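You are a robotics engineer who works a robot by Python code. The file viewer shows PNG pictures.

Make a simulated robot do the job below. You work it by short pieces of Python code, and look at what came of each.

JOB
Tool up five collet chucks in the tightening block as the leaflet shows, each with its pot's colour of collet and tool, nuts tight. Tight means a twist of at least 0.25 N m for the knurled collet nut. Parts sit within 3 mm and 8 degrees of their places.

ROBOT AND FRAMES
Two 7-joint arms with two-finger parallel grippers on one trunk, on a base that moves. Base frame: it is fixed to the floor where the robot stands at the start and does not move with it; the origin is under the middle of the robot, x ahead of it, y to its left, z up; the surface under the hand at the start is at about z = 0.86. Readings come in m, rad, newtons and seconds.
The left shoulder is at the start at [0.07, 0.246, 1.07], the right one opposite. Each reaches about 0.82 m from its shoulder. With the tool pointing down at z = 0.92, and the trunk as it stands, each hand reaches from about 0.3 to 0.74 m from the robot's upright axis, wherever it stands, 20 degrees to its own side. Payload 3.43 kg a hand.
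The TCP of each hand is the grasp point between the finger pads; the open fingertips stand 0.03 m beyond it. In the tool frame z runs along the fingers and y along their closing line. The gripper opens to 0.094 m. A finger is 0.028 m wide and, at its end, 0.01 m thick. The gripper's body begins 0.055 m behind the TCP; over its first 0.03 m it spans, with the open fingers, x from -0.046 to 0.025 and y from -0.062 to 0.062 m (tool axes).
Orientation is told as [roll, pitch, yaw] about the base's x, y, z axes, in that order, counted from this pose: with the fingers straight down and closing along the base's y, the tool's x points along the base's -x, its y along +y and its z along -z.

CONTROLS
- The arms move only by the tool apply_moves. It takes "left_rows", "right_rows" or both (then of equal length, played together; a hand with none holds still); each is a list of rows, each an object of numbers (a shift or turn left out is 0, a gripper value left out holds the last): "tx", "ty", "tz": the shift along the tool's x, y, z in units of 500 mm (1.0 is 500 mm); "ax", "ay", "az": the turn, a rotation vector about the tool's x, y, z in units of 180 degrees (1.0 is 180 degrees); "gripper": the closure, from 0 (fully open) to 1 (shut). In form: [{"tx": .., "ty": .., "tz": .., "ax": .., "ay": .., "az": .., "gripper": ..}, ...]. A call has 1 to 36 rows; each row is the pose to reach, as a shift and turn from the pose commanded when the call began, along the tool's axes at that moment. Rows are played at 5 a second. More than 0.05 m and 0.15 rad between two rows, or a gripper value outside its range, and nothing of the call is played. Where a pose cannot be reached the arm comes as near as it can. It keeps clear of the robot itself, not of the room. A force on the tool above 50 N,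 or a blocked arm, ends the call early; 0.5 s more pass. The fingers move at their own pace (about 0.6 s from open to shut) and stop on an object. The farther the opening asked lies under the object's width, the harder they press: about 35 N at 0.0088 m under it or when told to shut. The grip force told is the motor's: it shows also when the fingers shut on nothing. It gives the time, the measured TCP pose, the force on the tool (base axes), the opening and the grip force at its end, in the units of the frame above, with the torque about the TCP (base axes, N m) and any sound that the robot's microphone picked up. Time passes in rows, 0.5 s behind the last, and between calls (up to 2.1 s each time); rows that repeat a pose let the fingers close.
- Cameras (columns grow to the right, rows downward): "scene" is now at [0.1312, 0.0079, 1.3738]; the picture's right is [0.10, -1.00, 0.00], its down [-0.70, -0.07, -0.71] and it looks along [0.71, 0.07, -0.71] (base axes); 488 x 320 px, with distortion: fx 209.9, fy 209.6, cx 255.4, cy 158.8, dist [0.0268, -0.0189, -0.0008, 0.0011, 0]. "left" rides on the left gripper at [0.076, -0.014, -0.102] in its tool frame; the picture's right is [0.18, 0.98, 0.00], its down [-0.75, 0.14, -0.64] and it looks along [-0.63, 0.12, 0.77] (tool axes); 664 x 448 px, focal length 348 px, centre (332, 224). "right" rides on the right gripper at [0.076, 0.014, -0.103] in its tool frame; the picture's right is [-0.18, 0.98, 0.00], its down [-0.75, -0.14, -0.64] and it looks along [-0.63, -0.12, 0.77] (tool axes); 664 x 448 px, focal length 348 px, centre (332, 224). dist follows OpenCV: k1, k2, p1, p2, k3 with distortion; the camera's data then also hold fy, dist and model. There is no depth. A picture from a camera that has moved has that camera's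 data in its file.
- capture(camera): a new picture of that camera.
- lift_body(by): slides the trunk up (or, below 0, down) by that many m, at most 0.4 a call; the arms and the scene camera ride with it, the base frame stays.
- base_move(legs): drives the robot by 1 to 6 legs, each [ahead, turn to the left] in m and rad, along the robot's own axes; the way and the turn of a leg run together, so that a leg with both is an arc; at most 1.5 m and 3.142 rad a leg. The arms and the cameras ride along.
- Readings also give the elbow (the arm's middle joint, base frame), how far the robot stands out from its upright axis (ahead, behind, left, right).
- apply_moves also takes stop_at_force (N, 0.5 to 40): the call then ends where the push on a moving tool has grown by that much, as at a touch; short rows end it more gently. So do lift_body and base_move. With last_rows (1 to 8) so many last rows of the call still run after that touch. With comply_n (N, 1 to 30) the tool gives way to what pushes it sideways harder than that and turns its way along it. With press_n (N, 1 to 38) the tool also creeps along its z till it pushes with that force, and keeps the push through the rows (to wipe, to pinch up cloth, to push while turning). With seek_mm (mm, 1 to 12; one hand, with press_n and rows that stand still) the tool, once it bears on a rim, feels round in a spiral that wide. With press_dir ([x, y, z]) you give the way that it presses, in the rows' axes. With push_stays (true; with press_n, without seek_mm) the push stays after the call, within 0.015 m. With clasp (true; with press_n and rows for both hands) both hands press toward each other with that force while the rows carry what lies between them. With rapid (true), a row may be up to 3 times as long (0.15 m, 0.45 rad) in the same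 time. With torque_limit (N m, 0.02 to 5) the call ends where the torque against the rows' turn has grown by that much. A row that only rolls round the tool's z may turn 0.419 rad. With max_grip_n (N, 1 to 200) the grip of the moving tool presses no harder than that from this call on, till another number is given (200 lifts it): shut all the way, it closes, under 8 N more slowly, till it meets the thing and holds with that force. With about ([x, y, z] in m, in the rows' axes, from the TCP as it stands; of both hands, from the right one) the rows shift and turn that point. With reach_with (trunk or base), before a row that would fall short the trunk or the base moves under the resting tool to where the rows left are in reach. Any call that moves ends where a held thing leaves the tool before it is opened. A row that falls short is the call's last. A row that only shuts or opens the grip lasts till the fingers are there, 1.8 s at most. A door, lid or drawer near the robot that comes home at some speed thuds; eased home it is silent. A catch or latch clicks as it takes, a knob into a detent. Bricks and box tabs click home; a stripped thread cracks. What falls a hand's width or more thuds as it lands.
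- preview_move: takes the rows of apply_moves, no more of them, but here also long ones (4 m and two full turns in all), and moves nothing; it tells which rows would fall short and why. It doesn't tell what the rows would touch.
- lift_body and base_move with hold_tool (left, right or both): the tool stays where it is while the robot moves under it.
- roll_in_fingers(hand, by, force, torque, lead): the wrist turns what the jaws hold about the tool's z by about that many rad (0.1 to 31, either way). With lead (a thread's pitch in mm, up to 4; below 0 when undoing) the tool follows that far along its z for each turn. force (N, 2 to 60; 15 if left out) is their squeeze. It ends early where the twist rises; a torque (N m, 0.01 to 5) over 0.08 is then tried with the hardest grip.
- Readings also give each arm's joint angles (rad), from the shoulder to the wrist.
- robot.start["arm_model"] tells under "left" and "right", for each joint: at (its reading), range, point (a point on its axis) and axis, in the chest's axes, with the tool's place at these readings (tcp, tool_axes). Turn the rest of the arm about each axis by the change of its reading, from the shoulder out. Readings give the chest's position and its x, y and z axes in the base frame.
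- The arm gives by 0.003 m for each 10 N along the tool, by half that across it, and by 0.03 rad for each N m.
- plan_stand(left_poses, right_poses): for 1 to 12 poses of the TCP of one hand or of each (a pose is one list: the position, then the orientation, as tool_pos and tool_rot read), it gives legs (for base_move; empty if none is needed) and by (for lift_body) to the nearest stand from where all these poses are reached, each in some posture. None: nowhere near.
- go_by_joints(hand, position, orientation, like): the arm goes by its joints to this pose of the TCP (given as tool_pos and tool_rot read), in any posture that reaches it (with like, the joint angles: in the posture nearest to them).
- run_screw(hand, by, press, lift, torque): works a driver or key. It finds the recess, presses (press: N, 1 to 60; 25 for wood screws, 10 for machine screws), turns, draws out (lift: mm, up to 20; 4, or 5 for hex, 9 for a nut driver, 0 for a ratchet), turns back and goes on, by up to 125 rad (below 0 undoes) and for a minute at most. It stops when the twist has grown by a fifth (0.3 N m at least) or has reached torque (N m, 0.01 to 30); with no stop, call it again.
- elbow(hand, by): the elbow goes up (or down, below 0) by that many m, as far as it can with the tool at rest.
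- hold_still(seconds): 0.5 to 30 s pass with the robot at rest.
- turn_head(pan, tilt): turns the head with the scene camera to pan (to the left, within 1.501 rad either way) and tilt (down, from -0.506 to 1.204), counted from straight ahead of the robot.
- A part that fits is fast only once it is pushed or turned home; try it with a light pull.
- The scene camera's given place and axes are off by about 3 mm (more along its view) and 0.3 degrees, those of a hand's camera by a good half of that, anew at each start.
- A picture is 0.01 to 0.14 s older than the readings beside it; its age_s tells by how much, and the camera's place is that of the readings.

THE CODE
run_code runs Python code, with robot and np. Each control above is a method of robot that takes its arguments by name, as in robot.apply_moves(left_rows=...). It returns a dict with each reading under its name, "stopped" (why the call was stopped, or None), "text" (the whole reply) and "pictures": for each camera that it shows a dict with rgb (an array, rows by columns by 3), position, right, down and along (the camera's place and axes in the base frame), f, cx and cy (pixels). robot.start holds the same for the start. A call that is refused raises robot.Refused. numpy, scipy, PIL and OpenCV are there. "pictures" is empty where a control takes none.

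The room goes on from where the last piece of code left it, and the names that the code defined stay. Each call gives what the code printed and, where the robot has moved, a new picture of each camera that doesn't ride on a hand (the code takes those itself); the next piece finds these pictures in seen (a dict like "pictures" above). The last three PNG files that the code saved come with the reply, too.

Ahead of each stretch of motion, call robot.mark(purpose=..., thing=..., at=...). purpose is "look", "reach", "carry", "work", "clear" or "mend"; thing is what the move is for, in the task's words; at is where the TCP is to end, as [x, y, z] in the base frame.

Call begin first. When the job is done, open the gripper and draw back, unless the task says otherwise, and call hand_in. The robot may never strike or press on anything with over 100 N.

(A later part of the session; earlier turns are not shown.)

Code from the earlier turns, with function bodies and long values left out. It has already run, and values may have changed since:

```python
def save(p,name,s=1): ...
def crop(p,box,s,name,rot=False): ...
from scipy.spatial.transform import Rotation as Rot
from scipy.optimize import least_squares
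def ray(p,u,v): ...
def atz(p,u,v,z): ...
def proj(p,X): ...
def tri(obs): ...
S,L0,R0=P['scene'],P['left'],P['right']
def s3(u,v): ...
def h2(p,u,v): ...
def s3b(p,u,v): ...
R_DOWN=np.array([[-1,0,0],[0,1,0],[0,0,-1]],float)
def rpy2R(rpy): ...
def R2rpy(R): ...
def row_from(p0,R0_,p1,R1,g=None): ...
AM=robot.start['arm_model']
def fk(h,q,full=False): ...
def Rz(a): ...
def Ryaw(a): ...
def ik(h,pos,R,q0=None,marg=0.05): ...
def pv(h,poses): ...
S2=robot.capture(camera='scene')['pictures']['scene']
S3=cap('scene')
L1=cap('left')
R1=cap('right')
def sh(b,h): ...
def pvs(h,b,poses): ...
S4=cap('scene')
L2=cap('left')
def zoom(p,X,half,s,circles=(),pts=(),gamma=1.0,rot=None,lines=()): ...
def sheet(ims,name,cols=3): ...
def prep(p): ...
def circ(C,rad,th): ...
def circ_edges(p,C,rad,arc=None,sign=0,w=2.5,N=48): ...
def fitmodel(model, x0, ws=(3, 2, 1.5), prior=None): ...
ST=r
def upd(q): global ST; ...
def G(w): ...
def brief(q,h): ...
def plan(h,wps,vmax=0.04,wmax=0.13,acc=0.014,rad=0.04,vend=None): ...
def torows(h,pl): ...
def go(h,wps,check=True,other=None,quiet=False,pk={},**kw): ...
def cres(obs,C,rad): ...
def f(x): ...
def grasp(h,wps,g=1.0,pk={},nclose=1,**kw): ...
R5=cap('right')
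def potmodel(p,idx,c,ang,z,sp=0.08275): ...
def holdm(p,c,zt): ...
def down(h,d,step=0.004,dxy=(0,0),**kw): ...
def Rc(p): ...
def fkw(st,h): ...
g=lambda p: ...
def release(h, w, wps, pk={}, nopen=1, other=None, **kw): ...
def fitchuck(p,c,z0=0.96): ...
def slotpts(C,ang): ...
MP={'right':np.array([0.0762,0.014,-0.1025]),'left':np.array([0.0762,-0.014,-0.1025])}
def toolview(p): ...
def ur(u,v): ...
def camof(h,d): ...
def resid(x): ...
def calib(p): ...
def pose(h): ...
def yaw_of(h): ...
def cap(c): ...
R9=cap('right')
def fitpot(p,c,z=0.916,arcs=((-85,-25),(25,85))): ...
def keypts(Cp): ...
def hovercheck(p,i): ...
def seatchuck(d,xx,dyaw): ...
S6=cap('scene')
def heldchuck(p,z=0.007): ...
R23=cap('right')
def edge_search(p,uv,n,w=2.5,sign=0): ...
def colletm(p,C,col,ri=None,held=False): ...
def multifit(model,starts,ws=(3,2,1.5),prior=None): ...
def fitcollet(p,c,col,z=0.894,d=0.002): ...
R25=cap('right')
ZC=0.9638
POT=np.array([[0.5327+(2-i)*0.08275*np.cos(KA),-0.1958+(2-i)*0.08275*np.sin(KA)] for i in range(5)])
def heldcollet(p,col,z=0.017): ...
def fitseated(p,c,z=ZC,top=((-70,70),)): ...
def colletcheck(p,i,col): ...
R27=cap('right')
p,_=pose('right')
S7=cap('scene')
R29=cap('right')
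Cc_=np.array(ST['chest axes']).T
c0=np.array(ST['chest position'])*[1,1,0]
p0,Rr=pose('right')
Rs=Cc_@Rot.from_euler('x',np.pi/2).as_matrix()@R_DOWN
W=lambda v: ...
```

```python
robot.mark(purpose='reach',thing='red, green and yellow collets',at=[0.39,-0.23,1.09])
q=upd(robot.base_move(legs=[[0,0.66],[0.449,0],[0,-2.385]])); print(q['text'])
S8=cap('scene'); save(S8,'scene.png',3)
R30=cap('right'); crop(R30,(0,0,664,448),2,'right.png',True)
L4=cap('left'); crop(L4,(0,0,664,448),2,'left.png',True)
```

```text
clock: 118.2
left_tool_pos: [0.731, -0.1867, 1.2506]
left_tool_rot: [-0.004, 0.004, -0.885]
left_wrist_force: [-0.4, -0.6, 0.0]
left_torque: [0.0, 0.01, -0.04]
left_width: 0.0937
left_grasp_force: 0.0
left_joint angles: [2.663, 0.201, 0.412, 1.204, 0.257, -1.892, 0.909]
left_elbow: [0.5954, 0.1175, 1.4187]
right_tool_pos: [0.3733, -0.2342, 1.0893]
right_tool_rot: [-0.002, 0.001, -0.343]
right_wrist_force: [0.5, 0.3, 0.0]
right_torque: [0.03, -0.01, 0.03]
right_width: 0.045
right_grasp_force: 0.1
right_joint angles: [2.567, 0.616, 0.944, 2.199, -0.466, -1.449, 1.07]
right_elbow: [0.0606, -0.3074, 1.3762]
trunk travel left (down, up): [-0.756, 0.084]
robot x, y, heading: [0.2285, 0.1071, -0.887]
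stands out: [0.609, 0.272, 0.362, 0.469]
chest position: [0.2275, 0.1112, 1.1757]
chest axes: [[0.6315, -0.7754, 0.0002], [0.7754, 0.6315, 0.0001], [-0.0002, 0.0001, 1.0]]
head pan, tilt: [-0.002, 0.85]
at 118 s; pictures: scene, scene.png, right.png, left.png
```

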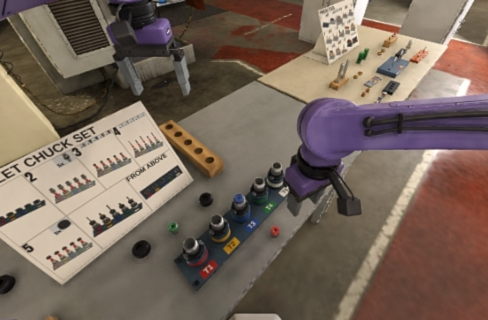

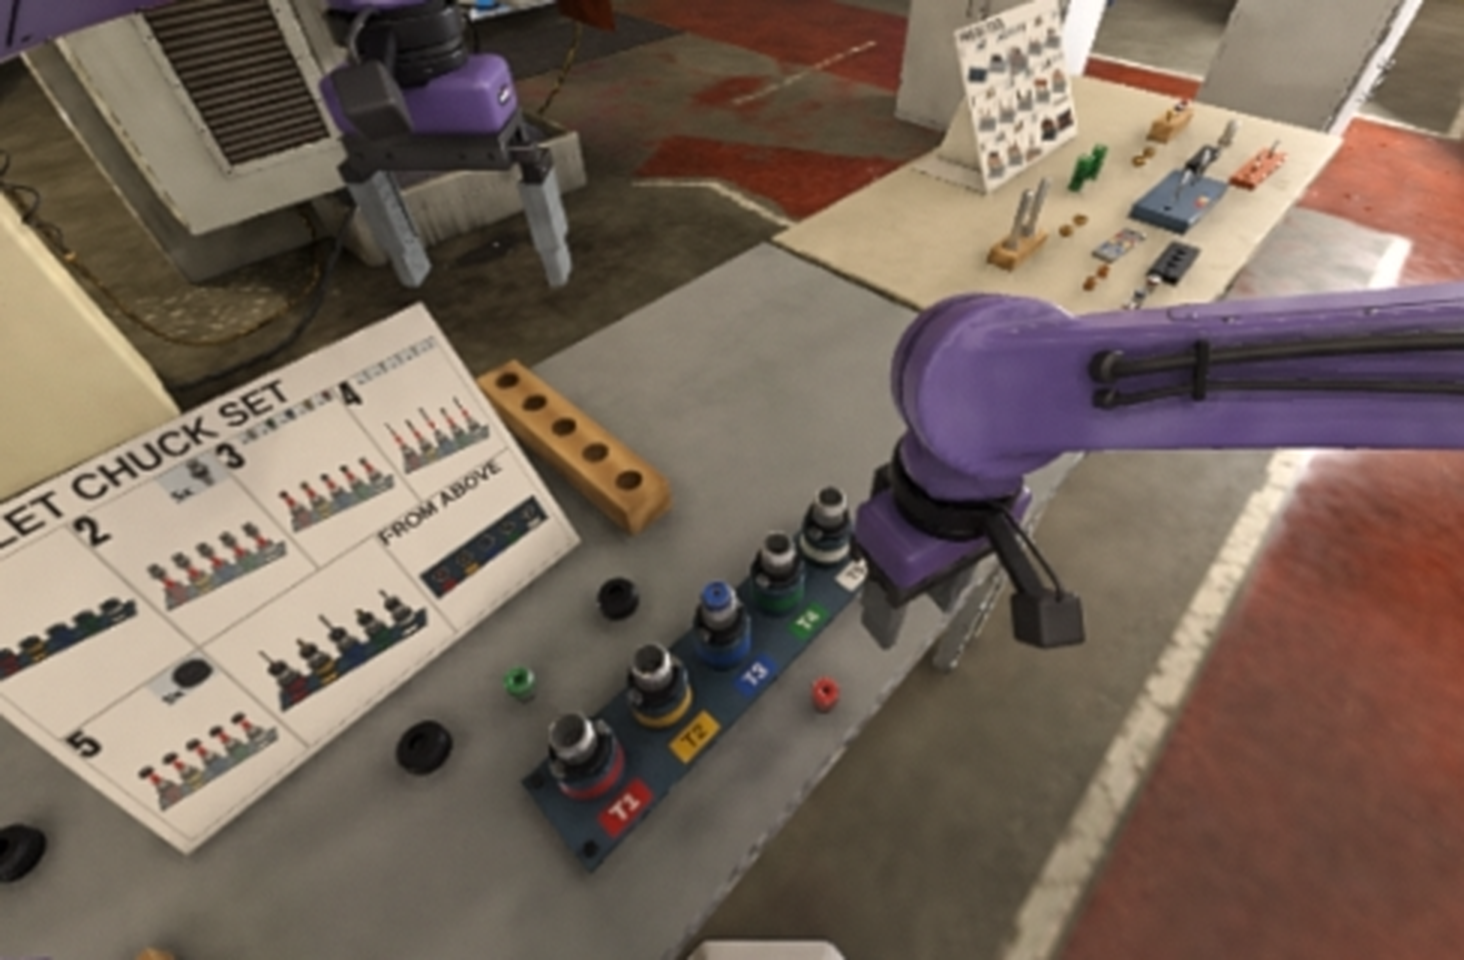

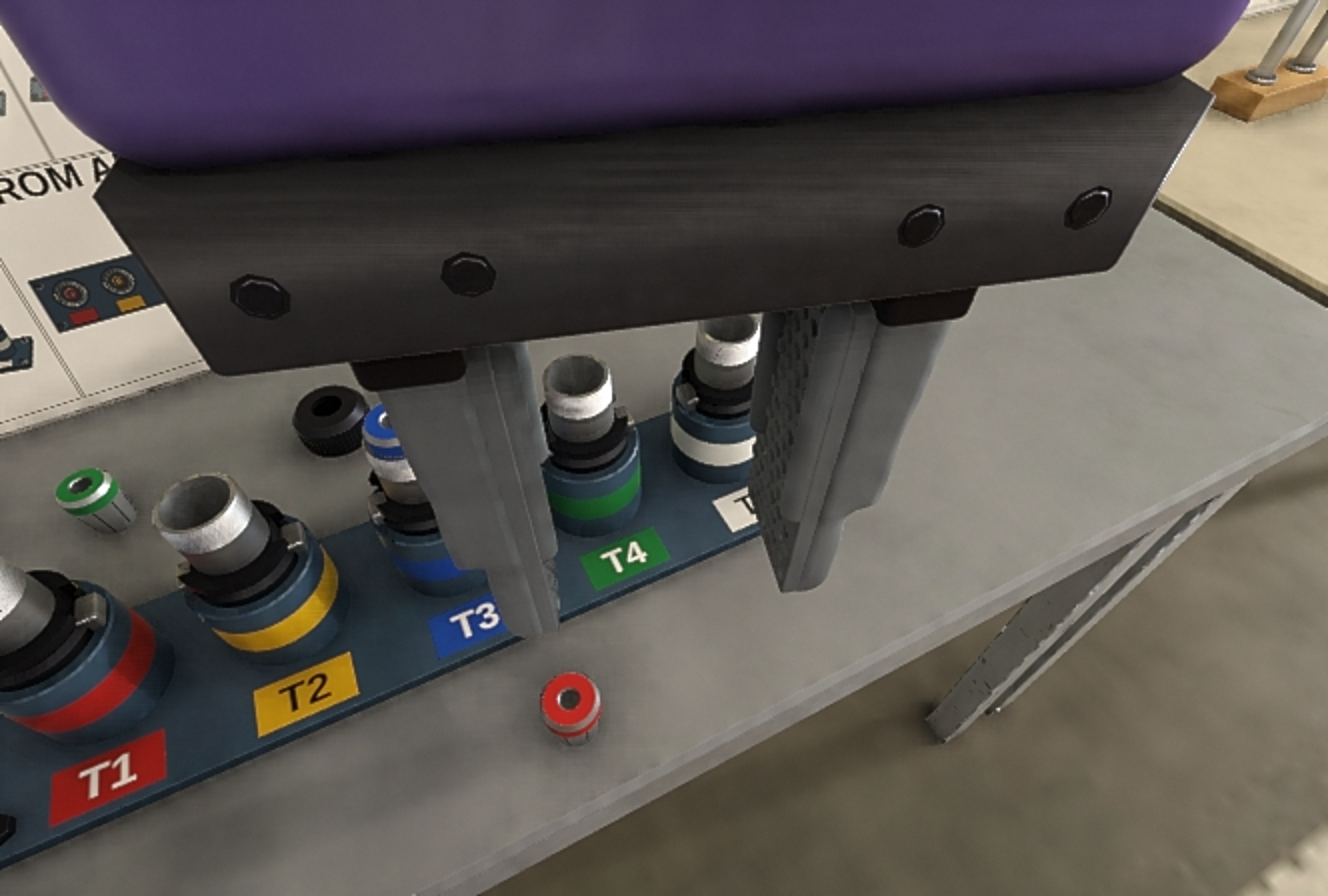

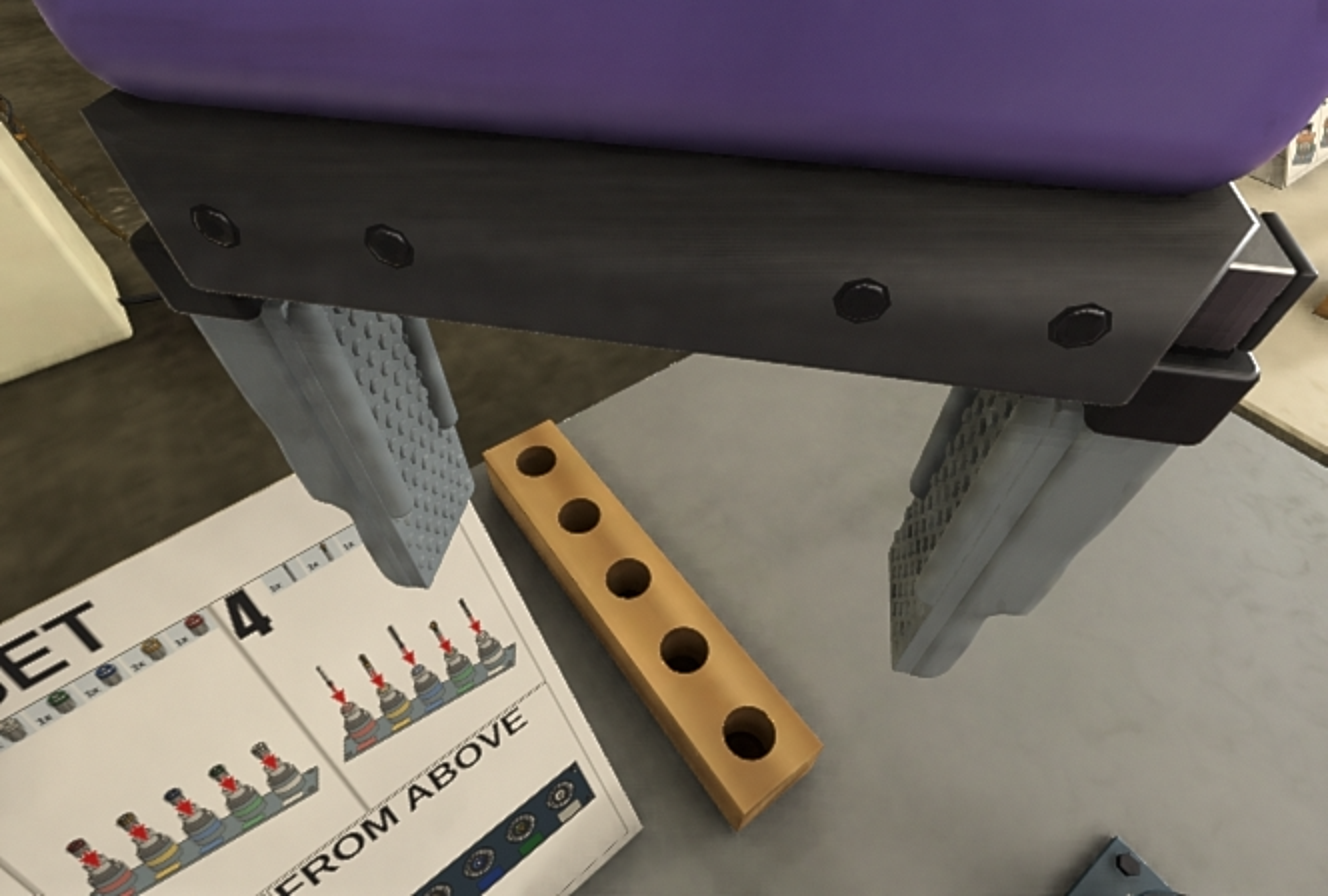

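```python
c=atz(R30,*ur(569,699),0.894); C,e,n=fitcollet(R30,c,'red'); print('red',C,e,n)
for i in (1,3): print(fitchuck(R30,POT[i],ZC),POT[i])
print('green',fitcollet(R30,atz(R30,*ur(82,486),0.894),'green'))
robot.mark(purpose='reach',thing='red collet (right hand), yellow collet (left hand)',at=[C[0],C[1],0.911])
go('right',[dict(p=(C[0],C[1],1.0),yaw=-0.34,w=0.045,r=0.05),dict(p=(C[0],C[1],0.955),yaw=-0.34,w=0.045)],other=[dict(p=(0.86,0.15,1.25),yaw=-1.1,r=0.1),dict(p=(0.94,0.31,1.20),yaw=-1.25,w=0.05)])
brief(ST,'left'); print(ST['left_elbow'])
R31=cap('right'); crop(R31,(0,0,664,448),2,'right.png',True)
L5=cap('left'); crop(L5,(0,0,664,448),2,'left.png',True)
C,e,n=fitcollet(R31,C,'red'); print(C,e,n,pose('right')[0])
```

```text
red [ 0.4187 -0.2143  0.894 ] 0.2 135
(array([ 0.5385, -0.1137,  0.9638]), 0.22534554912038737, 115) [ 0.5383 -0.1132]
(array([ 0.5275, -0.2774,  0.9638]), 0.24739481408270184, 133) [ 0.5271 -0.2784]
green (array([ 0.6532, -0.0377,  0.894 ]), 0.18, 141)
Traceback (most recent call last):
  File "code56", line 6, in <module>
    go('right',[dict(p=(C[0],C[1],1.0),yaw=-0.34,w=0.045,r=0.05),dict(p=(C[0],C[1],0.955),yaw=-0.34,w=0.045)],other=[dict(p=(0.86,0.15,1.25),yaw=-1.1,r=0.1),dict(p=(0.94,0.31,1.20),yaw=-1.25,w=0.05)])
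    ~~^^^^^^^^^^^^^^^^^^^^^^^^^^^^^^^^^^^^^^^^^^^^^^^^^^^^^^^^^^^^^^^^^^^^^^^^^^^^^^^^^^^^^^^^^^^^^^^^^^^^^^^^^^^^^^^^^^^^^^^^^^^^^^^^^^^^^^^^^^^^^^^^^^^^^^^^^^^^^^^^^^^^^^^^^^^^^^^^^^^^^^^^^^^^^^^^^^
  File "code17", line 51, in go
    if 'every row is in reach' not in t: raise Exception(t)
                                         ^^^^^^^^^^^^^^^^^^
Exception: left hand would fall short: row 10, 11, 12, 13, 14, 15, 16, 17 (row 10: joint 1, 6 at its end (1 is at the shoulder); short by 0.039 m and 0.017 rad; another posture of the arm reaches the last pose; with reach_with the robot looks for a place from which the rows are in reach)
at 118 s; pictures: scene
```

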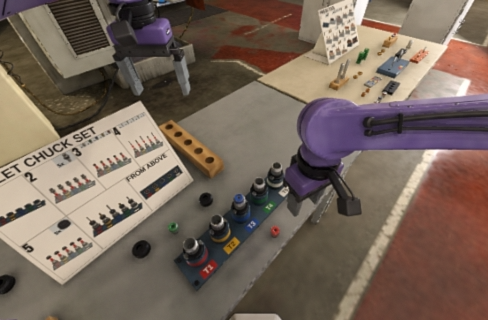

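```python
def chest():
    return np.array(ST['chest position']),np.array(ST['chest axes']).T
def segd(a,b,c,d):
    t=np.linspace(0,1,40); A=a+(b-a)*t[:,None]; B=c+(d-c)*t[:,None]
    return np.linalg.norm(A[:,None]-B[None],axis=2).min()
LB=np.array([0.758,0.231,0.86]); LT=np.array([0.897,0.231,1.135]); LTR=np.array([0.897,-0.19,1.135])
def armpts(h,q):
    cp,cR=chest(); pos,R,pts,ax=fk(h,q,True); return cp+pts@cR.T,cp+cR@pos,cR@R
def clear(h,q):
    P_,t,R=armpts(h,q); S_,E_,W_=P_[1],P_[3],P_[5]
    return min(segd(E_,W_,LB,LT),segd(E_,W_,LT,LTR)),min(segd(W_,t,LB,LT),segd(W_,t,LT,LTR)),E_
def leanR(phi,al):
    # wrist leans toward azimuth phi by al, camera on the low side
    ax=np.array([-np.sin(phi),np.cos(phi),0])*al
    return Rot.from_rotvec(ax).as_matrix()@Ryaw(phi-np.pi),ax
def ikw(h,pos,R,q0,extra=None):
    cp,cR=chest(); m=AM[h]; lo,hi=np.array(m['range']).T; lo=lo+0.03; hi=hi-0.03
    pl=cR.T@(np.array(pos)-cp); Rl=cR.T@R; q0=np.clip(q0,lo+1e-3,hi-1e-3)
    def f(q):
        p,Rt=fk(h,q); o=np.r_[(p-pl)*5,Rot.from_matrix(Rt@Rl.T).as_rotvec(),0.002*(q-q0)]
        return o if extra is None else np.r_[o,extra(q)]
    s=least_squares(f,q0,bounds=(lo,hi),max_nfev=60); return s.x,np.linalg.norm(s.fun[:6])
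YC=np.array([1.013,0.166,0.894])
for phi,al in [(90,35),(105,35),(90,45),(110,45)]:
    R,ax=leanR(np.radians(phi),np.radians(al)); tcp=YC-[0,0,0.007]-R[:,2]*0.024
    print('phi',phi,'al',al,'tcp',tcp,'z axis',R[:,2])
    for q3 in (0.2,0.6,1.0,1.4,1.8):
        q,e=ikw('left',tcp,R,np.array([2.0,1.2,q3,0.8,-0.3,-1.5,0.5]),extra=lambda q:0.05*(q[2]-q3))
        print('   ',np.round(q,2),round(e,4),[np.round(v,3) for v in clear('left',q)])
```

```text
phi 90 al 35 tcp [1.013  0.1798 0.9067] z axis [-0.     -0.5736 -0.8192]
    [ 2.55  1.56  0.2   1.07 -0.36 -1.29 -1.12] 0.0 [np.float64(0.091), np.float64(0.148), array([0.705, 0.373, 1.166])]
    [ 2.16  1.57  0.6   1.07 -0.37 -1.29 -1.11] 0.0 [np.float64(0.091), np.float64(0.148), array([0.705, 0.373, 1.165])]
    [ 1.77  1.57  1.    1.07 -0.38 -1.29 -1.11] 0.0 [np.float64(0.091), np.float64(0.148), array([0.705, 0.374, 1.165])]
    [ 1.37  1.57  1.4   1.07 -0.38 -1.29 -1.11] 0.0 [np.float64(0.091), np.float64(0.148), array([0.705, 0.374, 1.165])]
    [ 0.97  1.57  1.8   1.07 -0.38 -1.29 -1.11] 0.0 [np.float64(0.091), np.float64(0.148), array([0.705, 0.374, 1.165])]
phi 105 al 35 tcp [1.0094 0.1793 0.9067] z axis [ 0.1485 -0.554  -0.8192]
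    [ 2.74  1.97  0.53  1.28 -1.04 -1.41 -0.58] 0.0017 [np.float64(0.089), np.float64(0.121), array([0.665, 0.396, 1.076])]
    [ 2.45  1.82  0.6   1.28 -0.87 -1.24 -0.68] 0.0 [np.float64(0.09), np.float64(0.121), array([0.673, 0.405, 1.117])]
    [ 1.85  1.71  1.    1.28 -0.67 -1.08 -0.81] 0.0 [np.float64(0.089), np.float64(0.121), array([0.682, 0.403, 1.156])]
    [ 1.38  1.68  1.4   1.28 -0.58 -1.03 -0.87] 0.0 [np.float64(0.088), np.float64(0.121), array([0.685, 0.4  , 1.172])]
    [ 0.91  1.69  1.8   1.28 -0.49 -0.99 -0.92] 0.0 [np.float64(0.086), np.float64(0.121), array([0.689, 0.396, 1.184])]
phi 90 al 45 tcp [1.013 0.183 0.904] z axis [-0.     -0.7071 -0.7071]
    [ 2.39  1.52  0.2   1.    0.02 -1.29 -1.37] 0.0 [np.float64(0.108), np.float64(0.17), array([0.708, 0.368, 1.17 ])]
    [ 2.04  1.55  0.6   1.   -0.04 -1.3  -1.34] 0.0 [np.float64(0.109), np.float64(0.17), array([0.706, 0.371, 1.164])]
    [ 1.65  1.56  1.    1.   -0.06 -1.3  -1.33] 0.0 [np.float64(0.109), np.float64(0.17), array([0.706, 0.372, 1.162])]
    [ 1.26  1.56  1.4   1.   -0.07 -1.3  -1.32] 0.0 [np.float64(0.109), np.float64(0.17), array([0.705, 0.372, 1.161])]
    [ 0.87  1.56  1.8   1.   -0.07 -1.31 -1.32] 0.0 [np.float64(0.11), np.float64(0.17), array([0.705, 0.373, 1.16 ])]
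phi 110 al 45 tcp [1.0072 0.1819 0.904 ] z axis [ 0.2418 -0.6645 -0.7071]
    [ 2.62  2.06  0.65  1.34 -1.01 -1.24 -0.68] 0.0016 [np.float64(0.106), np.float64(0.127), array([0.642, 0.41 , 1.06 ])]
    [ 2.6   2.05  0.65  1.34 -1.   -1.22 -0.68] 0.0002 [np.float64(0.106), np.float64(0.127), array([0.643, 0.411, 1.063])]
    [ 1.8   1.78  1.    1.34 -0.52 -0.89 -0.99] 0.0 [np.float64(0.106), np.float64(0.127), array([0.666, 0.42 , 1.152])]
    [ 1.27  1.74  1.4   1.34 -0.32 -0.83 -1.12] 0.0 [np.float64(0.105), np.float64(0.127), array([0.674, 0.413, 1.177])]
    [ 0.77  1.75  1.8   1.34 -0.14 -0.79 -1.24] 0.0 [np.float64(0.103), np.float64(0.127), array([0.681, 0.404, 1.196])]
at 118 s; pictures: none, as the robot has not moved
```

```python
def leafdist(X):
    X=np.atleast_2d(X); u=(LT-LB)/np.linalg.norm(LT-LB); L=np.linalg.norm(LT-LB)
    s=np.clip((X-LB)@u,0,L); y=np.clip(X[:,1],-0.19,0.231)
    Q=LB+s[:,None]*u; Q[:,1]=y
    return np.linalg.norm(X-Q,axis=1)
def handpts(h,p,R):
    pts=[[x,y,z] for x in (-0.046,0.025) for y in (-0.055,0,0.055) for z in (-0.055,-0.1)]+[[x,y,0.03] for x in (-0.014,0.014) for y in (-0.04,0.04)]
    pts+=[[0.076+a,MP[h][1]+b,-0.11+c] for a in (-0.02,0.035) for b in (-0.025,0.025) for c in (-0.03,0.03)]
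    pts+=[[0.055*np.cos(t),0.055*np.sin(t),z] for t in np.linspace(0,6.28,8) for z in (-0.14,-0.19,-0.23)]
    return p+np.array(pts)@R.T
PHI,AL=np.radians(100),np.radians(40)
RY,AXY=leanR(PHI,AL); tcpY=YC-[0,0,0.007]-RY[:,2]*0.024
for wl in ([dict(p=(0.76,0.15,1.15),yaw=-1.0,r=0.12),dict(p=(0.87,0.37,1.05),yaw=-1.2,w=0.05)],
           [dict(p=(0.76,0.15,1.15),yaw=-1.0,r=0.12),dict(p=(0.87,0.37,1.05),yaw=-1.2,w=0.05,tilt=AXY*0.3)],
           [dict(p=(0.76,0.15,1.15),yaw=-1.0,r=0.12),dict(p=(0.87,0.37,1.05),yaw=-1.2,w=0.05,tilt=AXY*0.3),dict(p=tcpY-RY[:,2]*0.07,yaw=PHI-np.pi,tilt=AXY),dict(p=tcpY,yaw=PHI-np.pi,tilt=AXY)]):
    pl=plan('left',wl); print(len(pl),robot.preview_move(left_rows=torows('left',pl))['text'][:300], 'gap',min(leafdist(handpts('left',p,R)).min() for p,R,g in pl))
```

```text
19 every row is in reach gap 0.024695098838323076
19 every row is in reach gap 0.023286231780702167
25 every row is in reach gap 0.026608440350705972
at 118 s; pictures: scene
```

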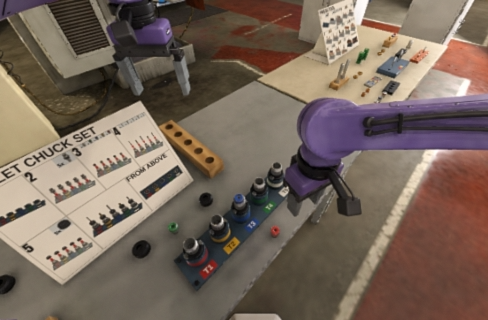

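```python
wl=[dict(p=(0.755,0.27,1.14),yaw=-1.0,r=0.10),dict(p=(0.87,0.38,1.05),yaw=-1.2,w=0.05,tilt=AXY*0.3)]
pl=plan('left',wl); gap=min(leafdist(handpts('left',p,R)).min() for p,R,g in pl); print(gap); assert gap>0.04
go('right',[dict(p=(C[0],C[1],1.0),yaw=-0.34,w=0.045,r=0.05),dict(p=(C[0],C[1],0.955),yaw=-0.34,w=0.045)],other=wl)
brief(ST,'left'); print(ST['left_elbow'])
R31=cap('right'); crop(R31,(0,0,664,448),2,'right.png',True)
L5=cap('left'); crop(L5,(0,0,664,448),2,'left.png',True)
C,e,n=fitcollet(R31,C,'red'); print(C,e,n,pose('right')[0])
```

```text
0.07524427045388928
Traceback (most recent call last):
  File "code59", line 4, in <module>
    go('right',[dict(p=(C[0],C[1],1.0),yaw=-0.34,w=0.045,r=0.05),dict(p=(C[0],C[1],0.955),yaw=-0.34,w=0.045)],other=wl)
    ~~^^^^^^^^^^^^^^^^^^^^^^^^^^^^^^^^^^^^^^^^^^^^^^^^^^^^^^^^^^^^^^^^^^^^^^^^^^^^^^^^^^^^^^^^^^^^^^^^^^^^^^^^^^^^^^^^^
  File "code17", line 51, in go
    if 'every row is in reach' not in t: raise Exception(t)
                                         ^^^^^^^^^^^^^^^^^^
Exception: left hand would fall short: row 9, 10, 11, 12, 13, 14, 15, 16, 17, 18, 19, 20 (row 9: joint 1, 6 at its end (1 is at the shoulder); short by 0.017 m and 0.0 rad; another posture of the arm reaches the last pose; with reach_with the robot looks for a place from which the rows are in reach)
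at 118 s; pictures: scene
```

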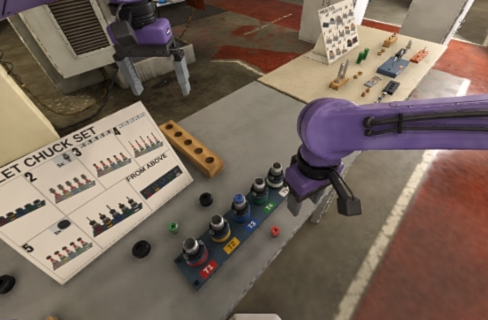

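```python
for z1,x2,y2,z2 in [(1.13,0.755,0.27,1.06),(1.10,0.755,0.27,1.05),(1.13,0.77,0.27,1.06),(1.10,0.77,0.29,1.04)]:
    wl=[dict(p=(0.74,0.02,z1),yaw=-0.9,r=0.10),dict(p=(x2,y2,z2),yaw=-1.05,r=0.08,tilt=AXY*0.15),dict(p=(0.87,0.38,1.04),yaw=-1.2,w=0.05,tilt=AXY*0.3)]
    pl=plan('left',wl); gap=min(leafdist(handpts('left',p,R)).min() for p,R,g in pl)
    pl2=plan('left',wl+[dict(p=tcpY-RY[:,2]*0.07,yaw=PHI-np.pi,tilt=AXY),dict(p=tcpY,yaw=PHI-np.pi,tilt=AXY)])
    print(z1,x2,y2,z2,len(pl),round(gap,3),robot.preview_move(left_rows=torows('left',pl2))['text'][:200])
```

```text
1.13 0.755 0.27 1.06 20 0.048 every row is in reach
1.1 0.755 0.27 1.05 20 0.043 every row is in reach
1.13 0.77 0.27 1.06 20 0.039 every row is in reach
1.1 0.77 0.29 1.04 20 0.034 every row is in reach
at 118 s; pictures: scene
```

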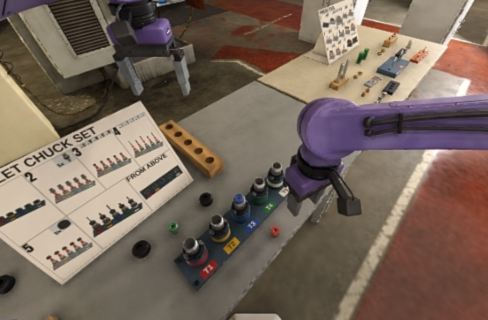

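```python
wl=[dict(p=(0.74,0.02,1.13),yaw=-0.9,r=0.10),dict(p=(0.755,0.27,1.06),yaw=-1.05,r=0.08,tilt=AXY*0.15),dict(p=(0.87,0.38,1.04),yaw=-1.2,w=0.05,tilt=AXY*0.3)]
go('right',[dict(p=(C[0],C[1],1.0),yaw=-0.34,w=0.045,r=0.05),dict(p=(C[0],C[1],0.955),yaw=-0.34,w=0.045)],other=wl)
brief(ST,'left'); print(ST['left_elbow'])
R31=cap('right'); crop(R31,(0,0,664,448),2,'right.png',True)
L5=cap('left'); crop(L5,(0,0,664,448),2,'left.png',True)
C,e,n=fitcollet(R31,C,'red'); print(C,e,n,pose('right')[0])
```

```text
right t 123.7 pos [0.4188, -0.214, 0.954] rot [-0.002, 0.003, -0.343] F [0.5, -0.3, -1.6] T [0.01, -0.03, 0.0] w 0.045 g 0.1 q [2.25, 0.34, 0.86, 2.122, -0.866, -1.077, 1.152] STOP: None
    ["left joints allow a turn about the tool's z of: [3.316, -4.189]", "right joints allow a turn about the tool's z of: [2.793, -5.061]"]
left t 123.7 pos [0.87, 0.3807, 1.0411] rot [-0.042, -0.205, -1.195] F [0.2, -0.4, 0.1] T [0.0, 0.01, 0.01] w 0.0504 g 0.1 q [2.227, 2.271, 1.527, 1.717, -0.66, -2.625, 0.22] STOP: None
    ["left joints allow a turn about the tool's z of: [3.316, -4.189]", "right joints allow a turn about the tool's z of: [2.793, -5.061]"]
[0.567, 0.4647, 1.0776]
[ 0.4185 -0.2143  0.894 ] 0.11 143 [ 0.4185 -0.2142  0.9534]
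at 124 s; pictures: scene, right.png, left.png
```

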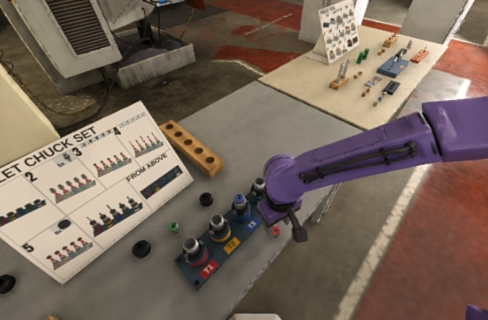

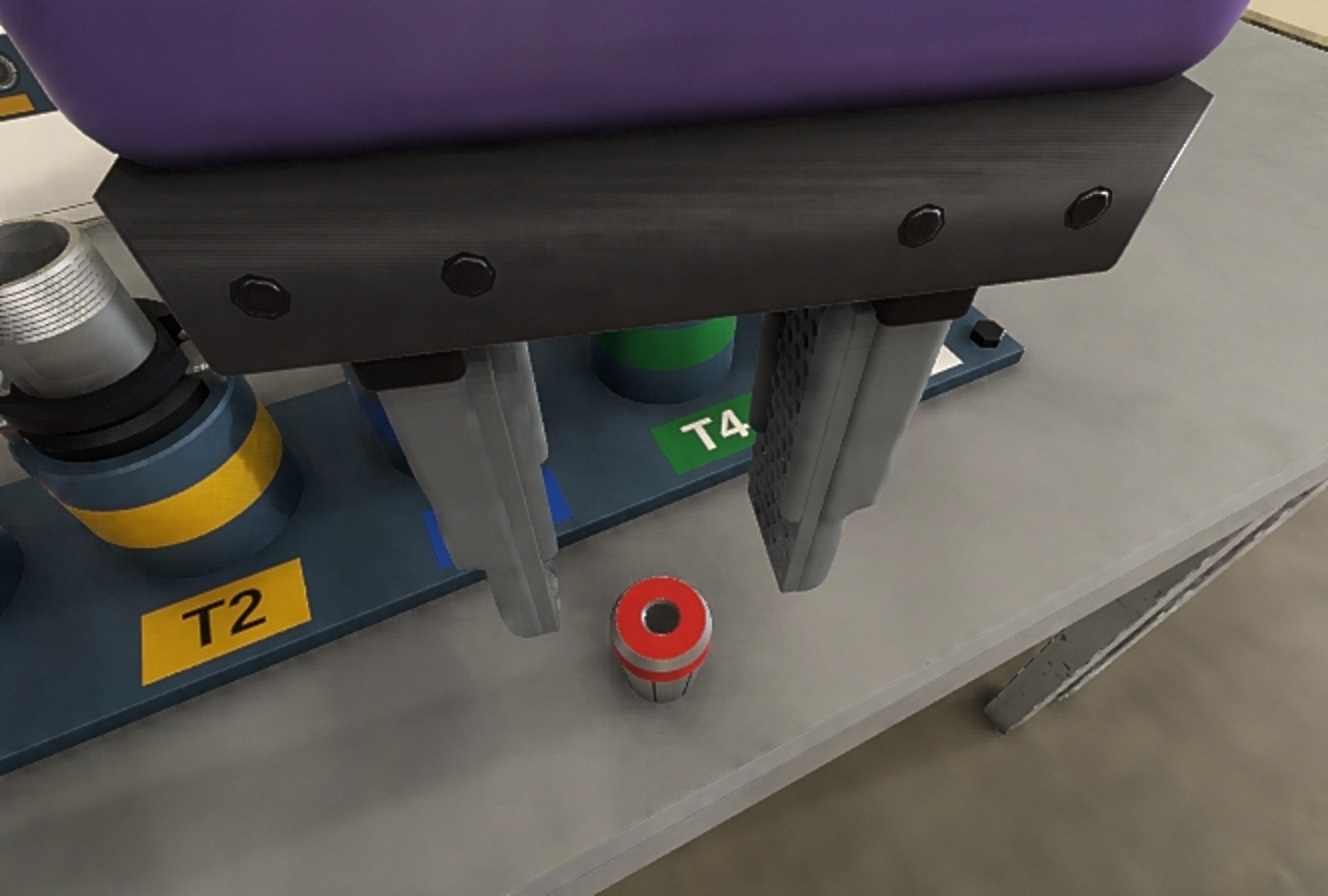

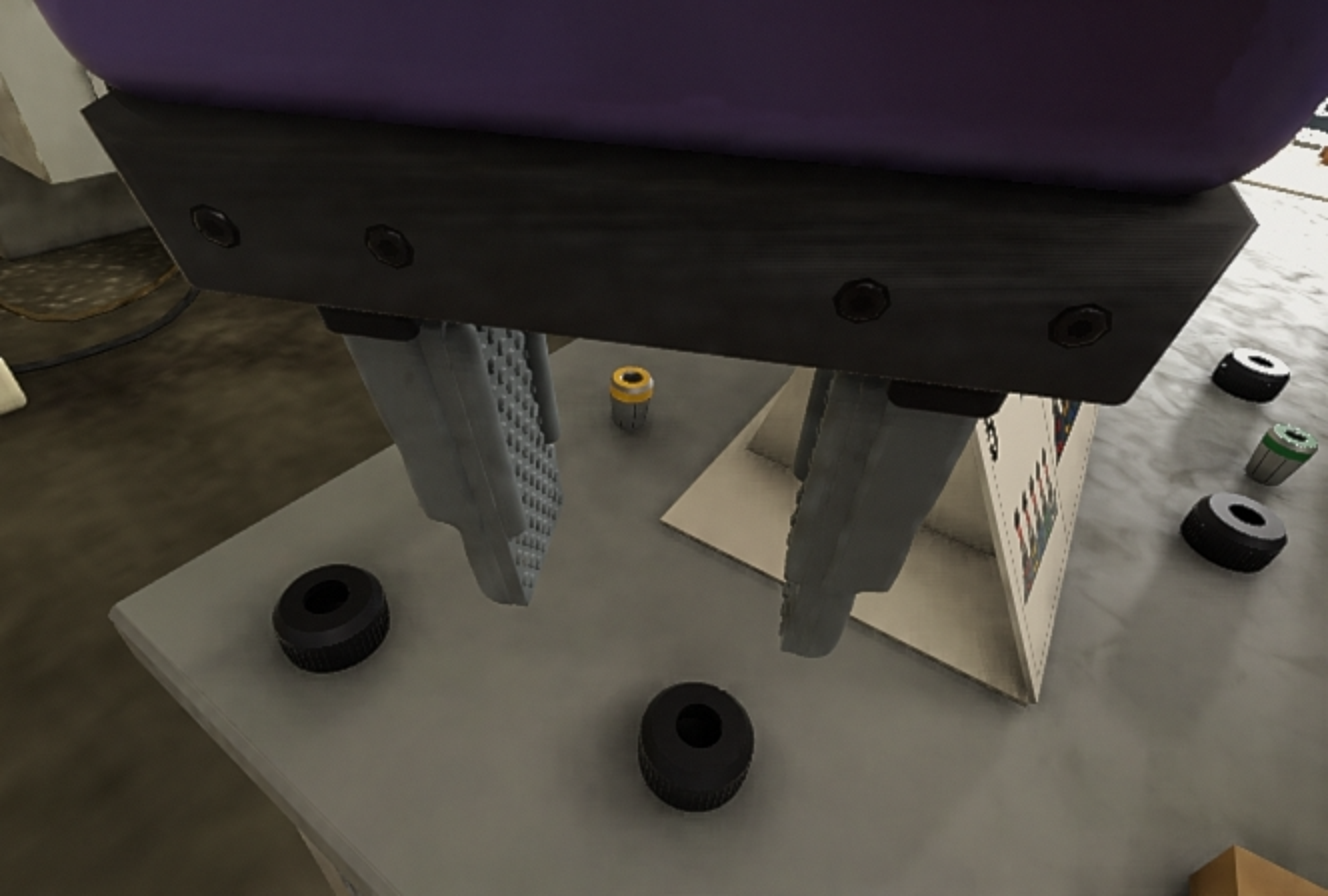

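```python
def pickcollet(C,col,i,via=[],yaw=None,h='right',name=None):
    y0=yaw_of(h); yaw=y0 if yaw is None else yaw
    robot.mark(purpose='reach',thing=col+' collet',at=[C[0],C[1],0.911])
    grasp(h,[dict(p=(C[0],C[1],0.935),yaw=y0,w=0.042,r=0.015),dict(p=(C[0],C[1],0.911),yaw=y0,w=0.038)],pk=dict(vmax=0.02))
    q=cap(h); hc=heldcollet(q,col); print(hc); assert 0.022<ST[h+'_width']<0.028
    robot.mark(purpose='carry',thing=col+' collet into the chuck in T%d'%(i+1),at=[POT[i][0],POT[i][1],0.992])
    p,_=pose(h)
    go(h,[dict(p=(p[0],p[1],1.045),r=0.04)]+via+[dict(p=(POT[i][0],POT[i][1],1.042),yaw=yaw,r=0.015),dict(p=(POT[i][0],POT[i][1],1.023))],pk=dict(vmax=0.038,acc=0.012))
    q=cap(h); crop(q,(0,0,664,448),2,h+'.png',True)
    return colletcheck(q,i,col)
d,X=pickcollet(C,'red',0,via=[dict(p=(0.49,-0.09,1.045),r=0.06)],yaw=-0.1)
```

```text
right t 125.4 pos [0.4187, -0.2152, 0.9117] rot [0.004, -0.003, -0.344] F [-0.1, 0.2, -0.1] T [-0.01, -0.01, -0.01] w 0.0234 g 35.1 q [2.171, 0.281, 0.798, 2.096, -0.984, -0.967, 1.166] STOP: None
    ["right joints allow a turn about the tool's z of: [2.618, -4.538]"]
(array([ 0.4182, -0.214 ,  0.8941]), array([0.0009, 0.0002, 0.0179]), 0.09, 136)
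right t 128.5 pos [0.544, -0.0288, 1.0222] rot [0.003, -0.002, -0.097] F [0.4, 0.4, -0.6] T [-0.01, -0.02, -0.05] w 0.0233 g 35.2 q [2.265, -0.234, 1.222, 1.648, -0.485, -1.3, 1.152] STOP: None
    ["right joints allow a turn about the tool's z of: [0.349, -5.061]"]
collet [ 0.5425 -0.0285  1.0041] [0.0008 0.0002 0.018 ] 0.08 135 chuck [ 0.5434 -0.031   0.9638] 0.11 95 shift [ 0.0009 -0.0025]
at 129 s; pictures: scene, right.png, a.png
```

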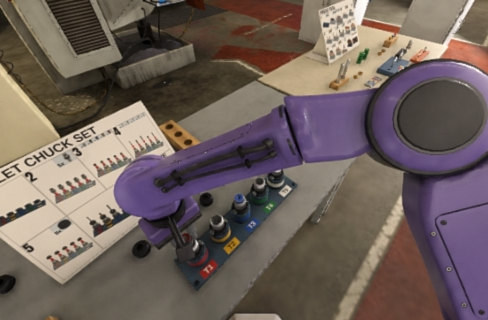

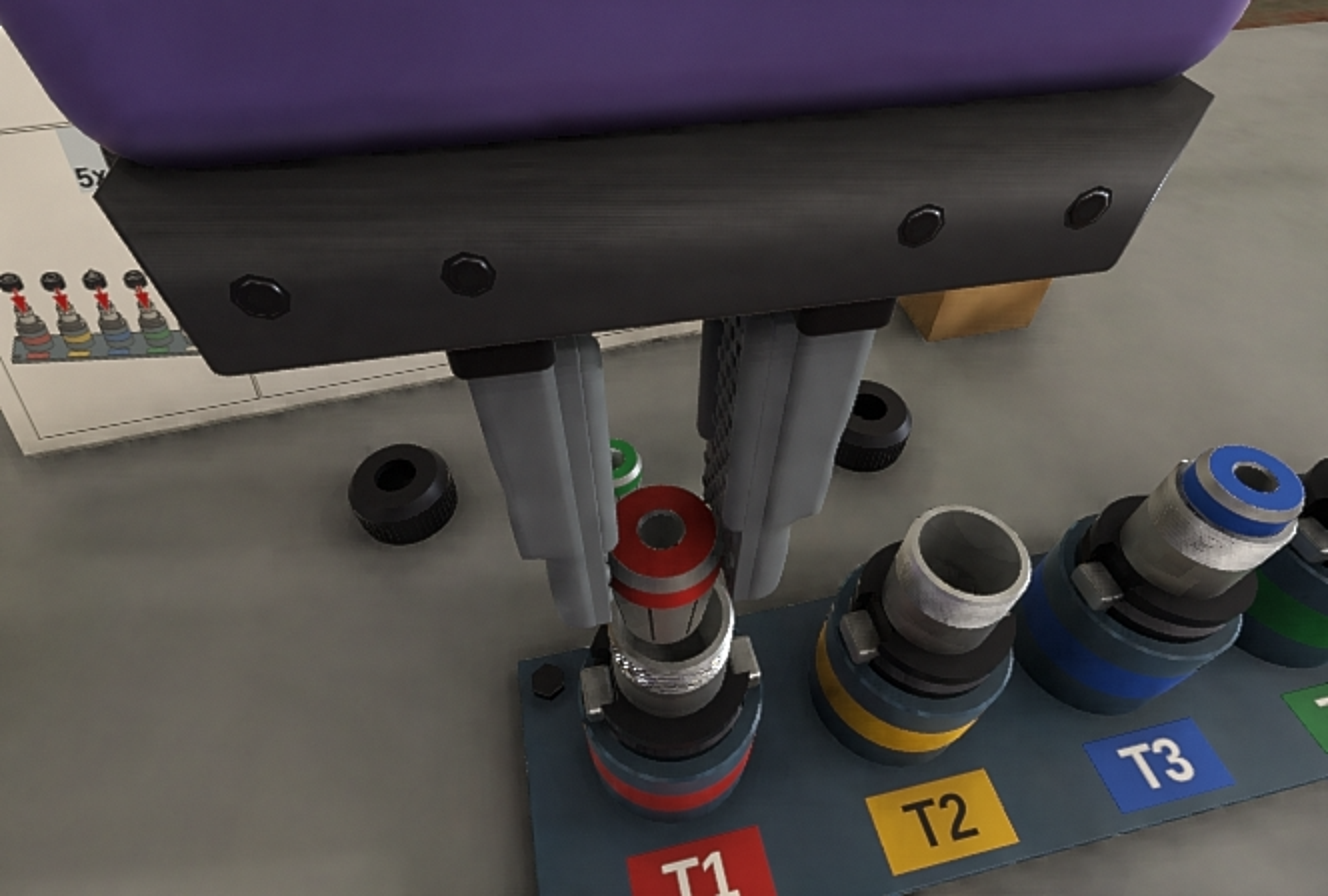

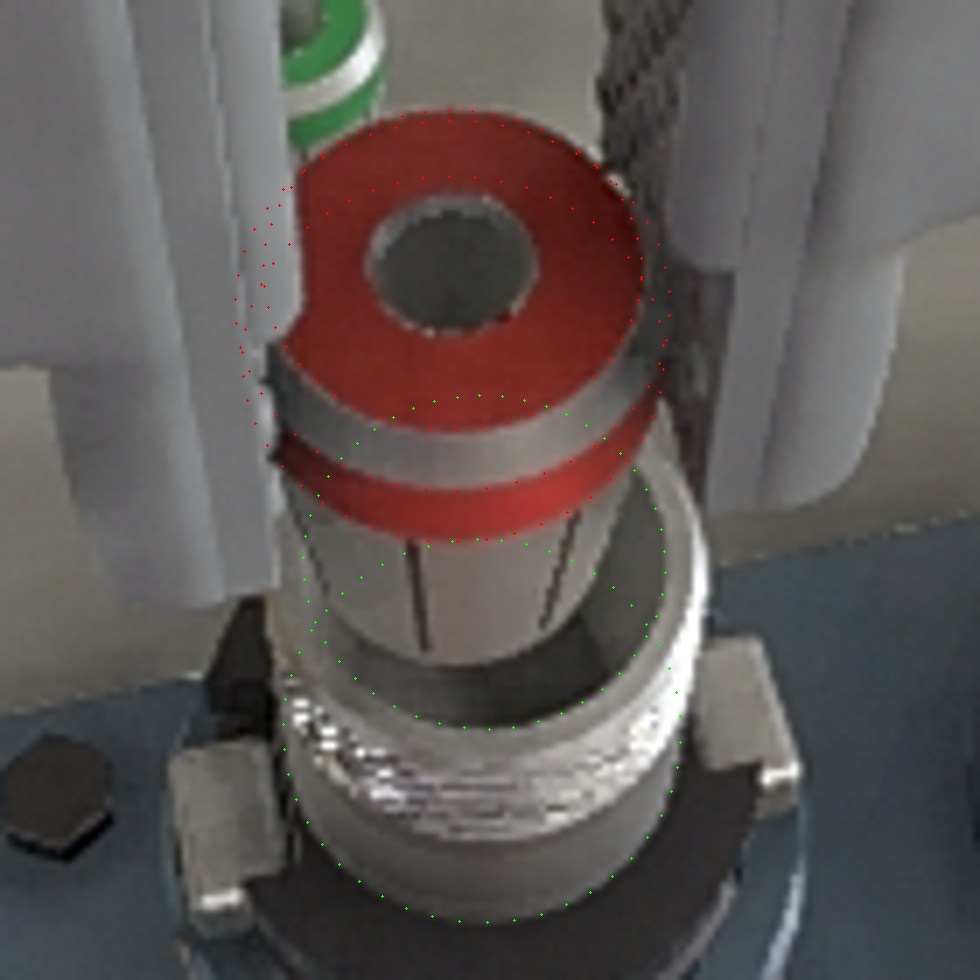

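```python
def setcollet(d,col,h='right'):
    down(h,0.034,step=0.004,dxy=d,stop_at_force=4)
    q=cap(h); crop(q,(230,60,430,260),4,'b.png',True); X,tl,e,n=heldcollet(q,col); print(X,tl,e,n); return X
X=setcollet(d,'red'); assert X[2]<0.979
p,_=pose('right'); c=np.array([0.653,-0.0378])
robot.mark(purpose='reach',thing='green collet',at=[c[0],c[1],0.911])
release('right',0.045,[dict(p=(p[0],p[1],1.03),r=0.02),dict(p=(c[0],c[1],1.02),yaw=-0.6,r=0.04),dict(p=(c[0],c[1],0.955),yaw=-0.6,w=0.045)],pk=dict(vmax=0.035))
R32=cap('right'); crop(R32,(0,0,664,448),2,'right.png',True)
C,e,n=fitcollet(R32,c,'green'); print(C,e,n,pose('right')[0])
```

```text
right t 131.0 pos [0.5449, -0.032, 0.9945] rot [0.003, -0.002, -0.097] F [0.8, 1.1, 1.5] T [0.0, 0.0, -0.04] w 0.0233 g 35.4 q [2.236, -0.262, 1.169, 1.653, -0.534, -1.227, 1.133] STOP: stopped in row 9 (right hand): the force on the tool changed by as much as was asked; the commanded pose now lies on the row's line, as far along as the tool got
    ["right joints allow a turn about the tool's z of: [0.175, -5.061]", "stopped in row 9 (right hand): the force on the tool changed by as much as was asked; the commanded pose now lies on the row's line, as far along as the tool got"]
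[ 0.544  -0.0319  0.9758] [0.0007 0.0001 0.0182] 0.09 135
Traceback (most recent call last):
  File "code63", line 8, in <module>
    release('right',0.045,[dict(p=(p[0],p[1],1.03),r=0.02),dict(p=(c[0],c[1],1.02),yaw=-0.6,r=0.04),dict(p=(c[0],c[1],0.955),yaw=-0.6,w=0.045)],pk=dict(vmax=0.035))
    ~~~~~~~^^^^^^^^^^^^^^^^^^^^^^^^^^^^^^^^^^^^^^^^^^^^^^^^^^^^^^^^^^^^^^^^^^^^^^^^^^^^^^^^^^^^^^^^^^^^^^^^^^^^^^^^^^^^^^^^^^^^^^^^^^^^^^^^^^^^^^^^^^^^^^^^^^^^^^^^^
  File "code27", line 12, in release
    if 'every row is in reach' not in t: raise Exception(t)
                                         ^^^^^^^^^^^^^^^^^^
Exception: right hand would fall short: row 7, 8, 9, 10 (row 7: joint 2 at its end (1 is at the shoulder); short by 0.02 m and 0.07 rad; no clear posture reaches the last pose from here; it does with the tool turned by [0.262, 0.052, 0.0] rad about the base axes; with reach_with the robot looks for a place from which the rows are in reach)
at 131 s; pictures: scene, b.png
```

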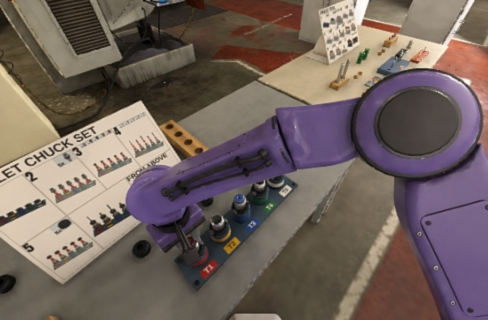

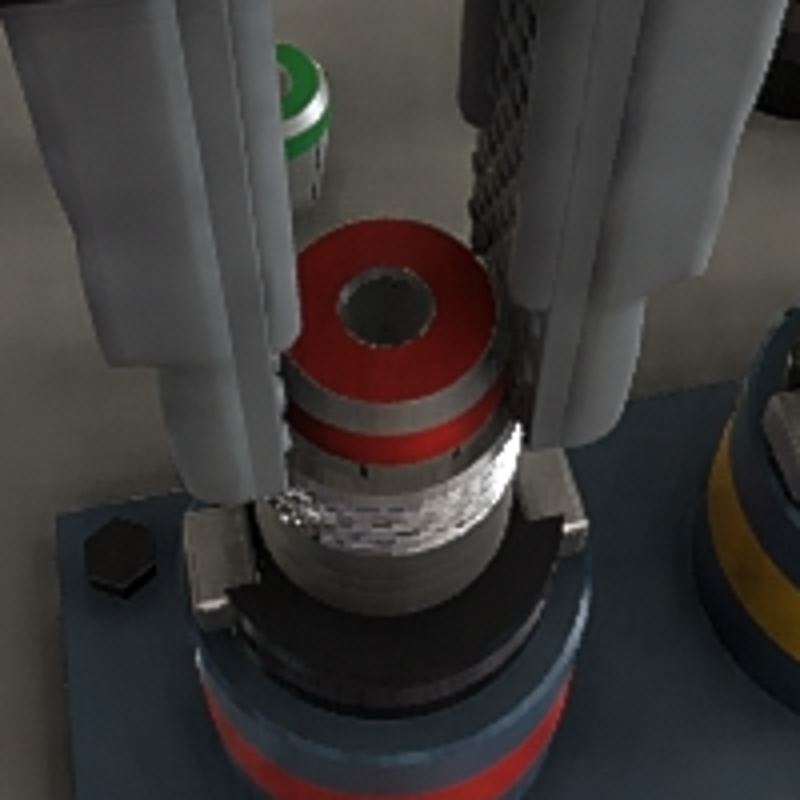

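```python
c=atz(L5,*ur(632,377),0.894); YC,e,n=fitcollet(L5,c,'yellow',d=0.003); print('yellow',YC,e,n)
print('leaflet corners',atz(L5,*ur(1033,703),0.86),atz(L5,*ur(661,520),0.862))
# band centre 6 mm from the tip edge, 5 mm toward the low side of the finger
def tcp_for(C,R): return np.array(C)-[0,0,0.0067]-R@np.array([0.005,0,0.0235])
tcpY=tcp_for(YC,RY); print(tcpY)
pre=tcpY-RY[:,2]*0.05+[0,0,0.005]
wl=[dict(p=(0.96,0.33,1.0),yaw=-1.33,tilt=AXY*0.75,r=0.06),dict(p=pre,yaw=PHI-np.pi,tilt=AXY,w=0.045)]
pl=plan('left',wl); gap=min(leafdist(handpts('left',p,R)).min() for p,R,g in pl); print(gap,'lowest',min(handpts('left',p,R)[:,2].min() for p,R,g in pl)); assert gap>0.04
p,_=pose('right')
robot.mark(purpose='reach',thing='yellow collet (left hand); the right hand lets go of the red collet',at=list(tcpY))
release('right',0.045,[dict(p=(p[0],p[1],1.035),r=0.025),dict(p=(0.26,-0.32,1.12),yaw=-0.7,w=0.06)],other=wl)
brief(ST,'left'); print(ST['left_elbow'],clear('left',ST['left_joint angles']))
L6=cap('left'); crop(L6,(0,0,664,448),2,'left.png',True)
```

```text
yellow [1.0115 0.1626 0.894 ] 0.18 138
leaflet corners [0.7558 0.2256 0.86  ] [0.9479 0.2273 0.862 ]
[1.0095 0.1737 0.9085]
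0.06461821384804275 lowest 0.9198378447884966
right t 134.8 pos [0.2613, -0.3211, 1.1222] rot [0.0, -0.007, -0.693] F [0.4, 0.1, -0.3] T [0.02, 0.02, 0.02] w 0.0591 g 0.0 q [2.681, 1.197, 0.869, 2.292, -0.429, -1.974, 1.424] STOP: None
    ["left joints allow a turn about the tool's z of: [2.443, -3.84]", "right joints allow a turn about the tool's z of: [1.745, -4.712]"]
left t 134.8 pos [1.0035, 0.205, 0.9533] rot [-0.001, -0.696, -1.396] F [-0.4, 0.2, 0.5] T [-0.02, -0.03, 0.0] w 0.0449 g 0.0 q [2.63, 1.981, 0.759, 1.278, -0.887, -1.581, -0.651] STOP: None
    ["left joints allow a turn about the tool's z of: [2.443, -3.84]", "right joints allow a turn about the tool's z of: [1.745, -4.712]"]
[0.6564, 0.4074, 1.0808] (np.float64(0.11604037588400495), np.float64(0.12958678738089083), array([0.6572, 0.4071, 1.082 ]))
at 135 s; pictures: scene, left.png
```

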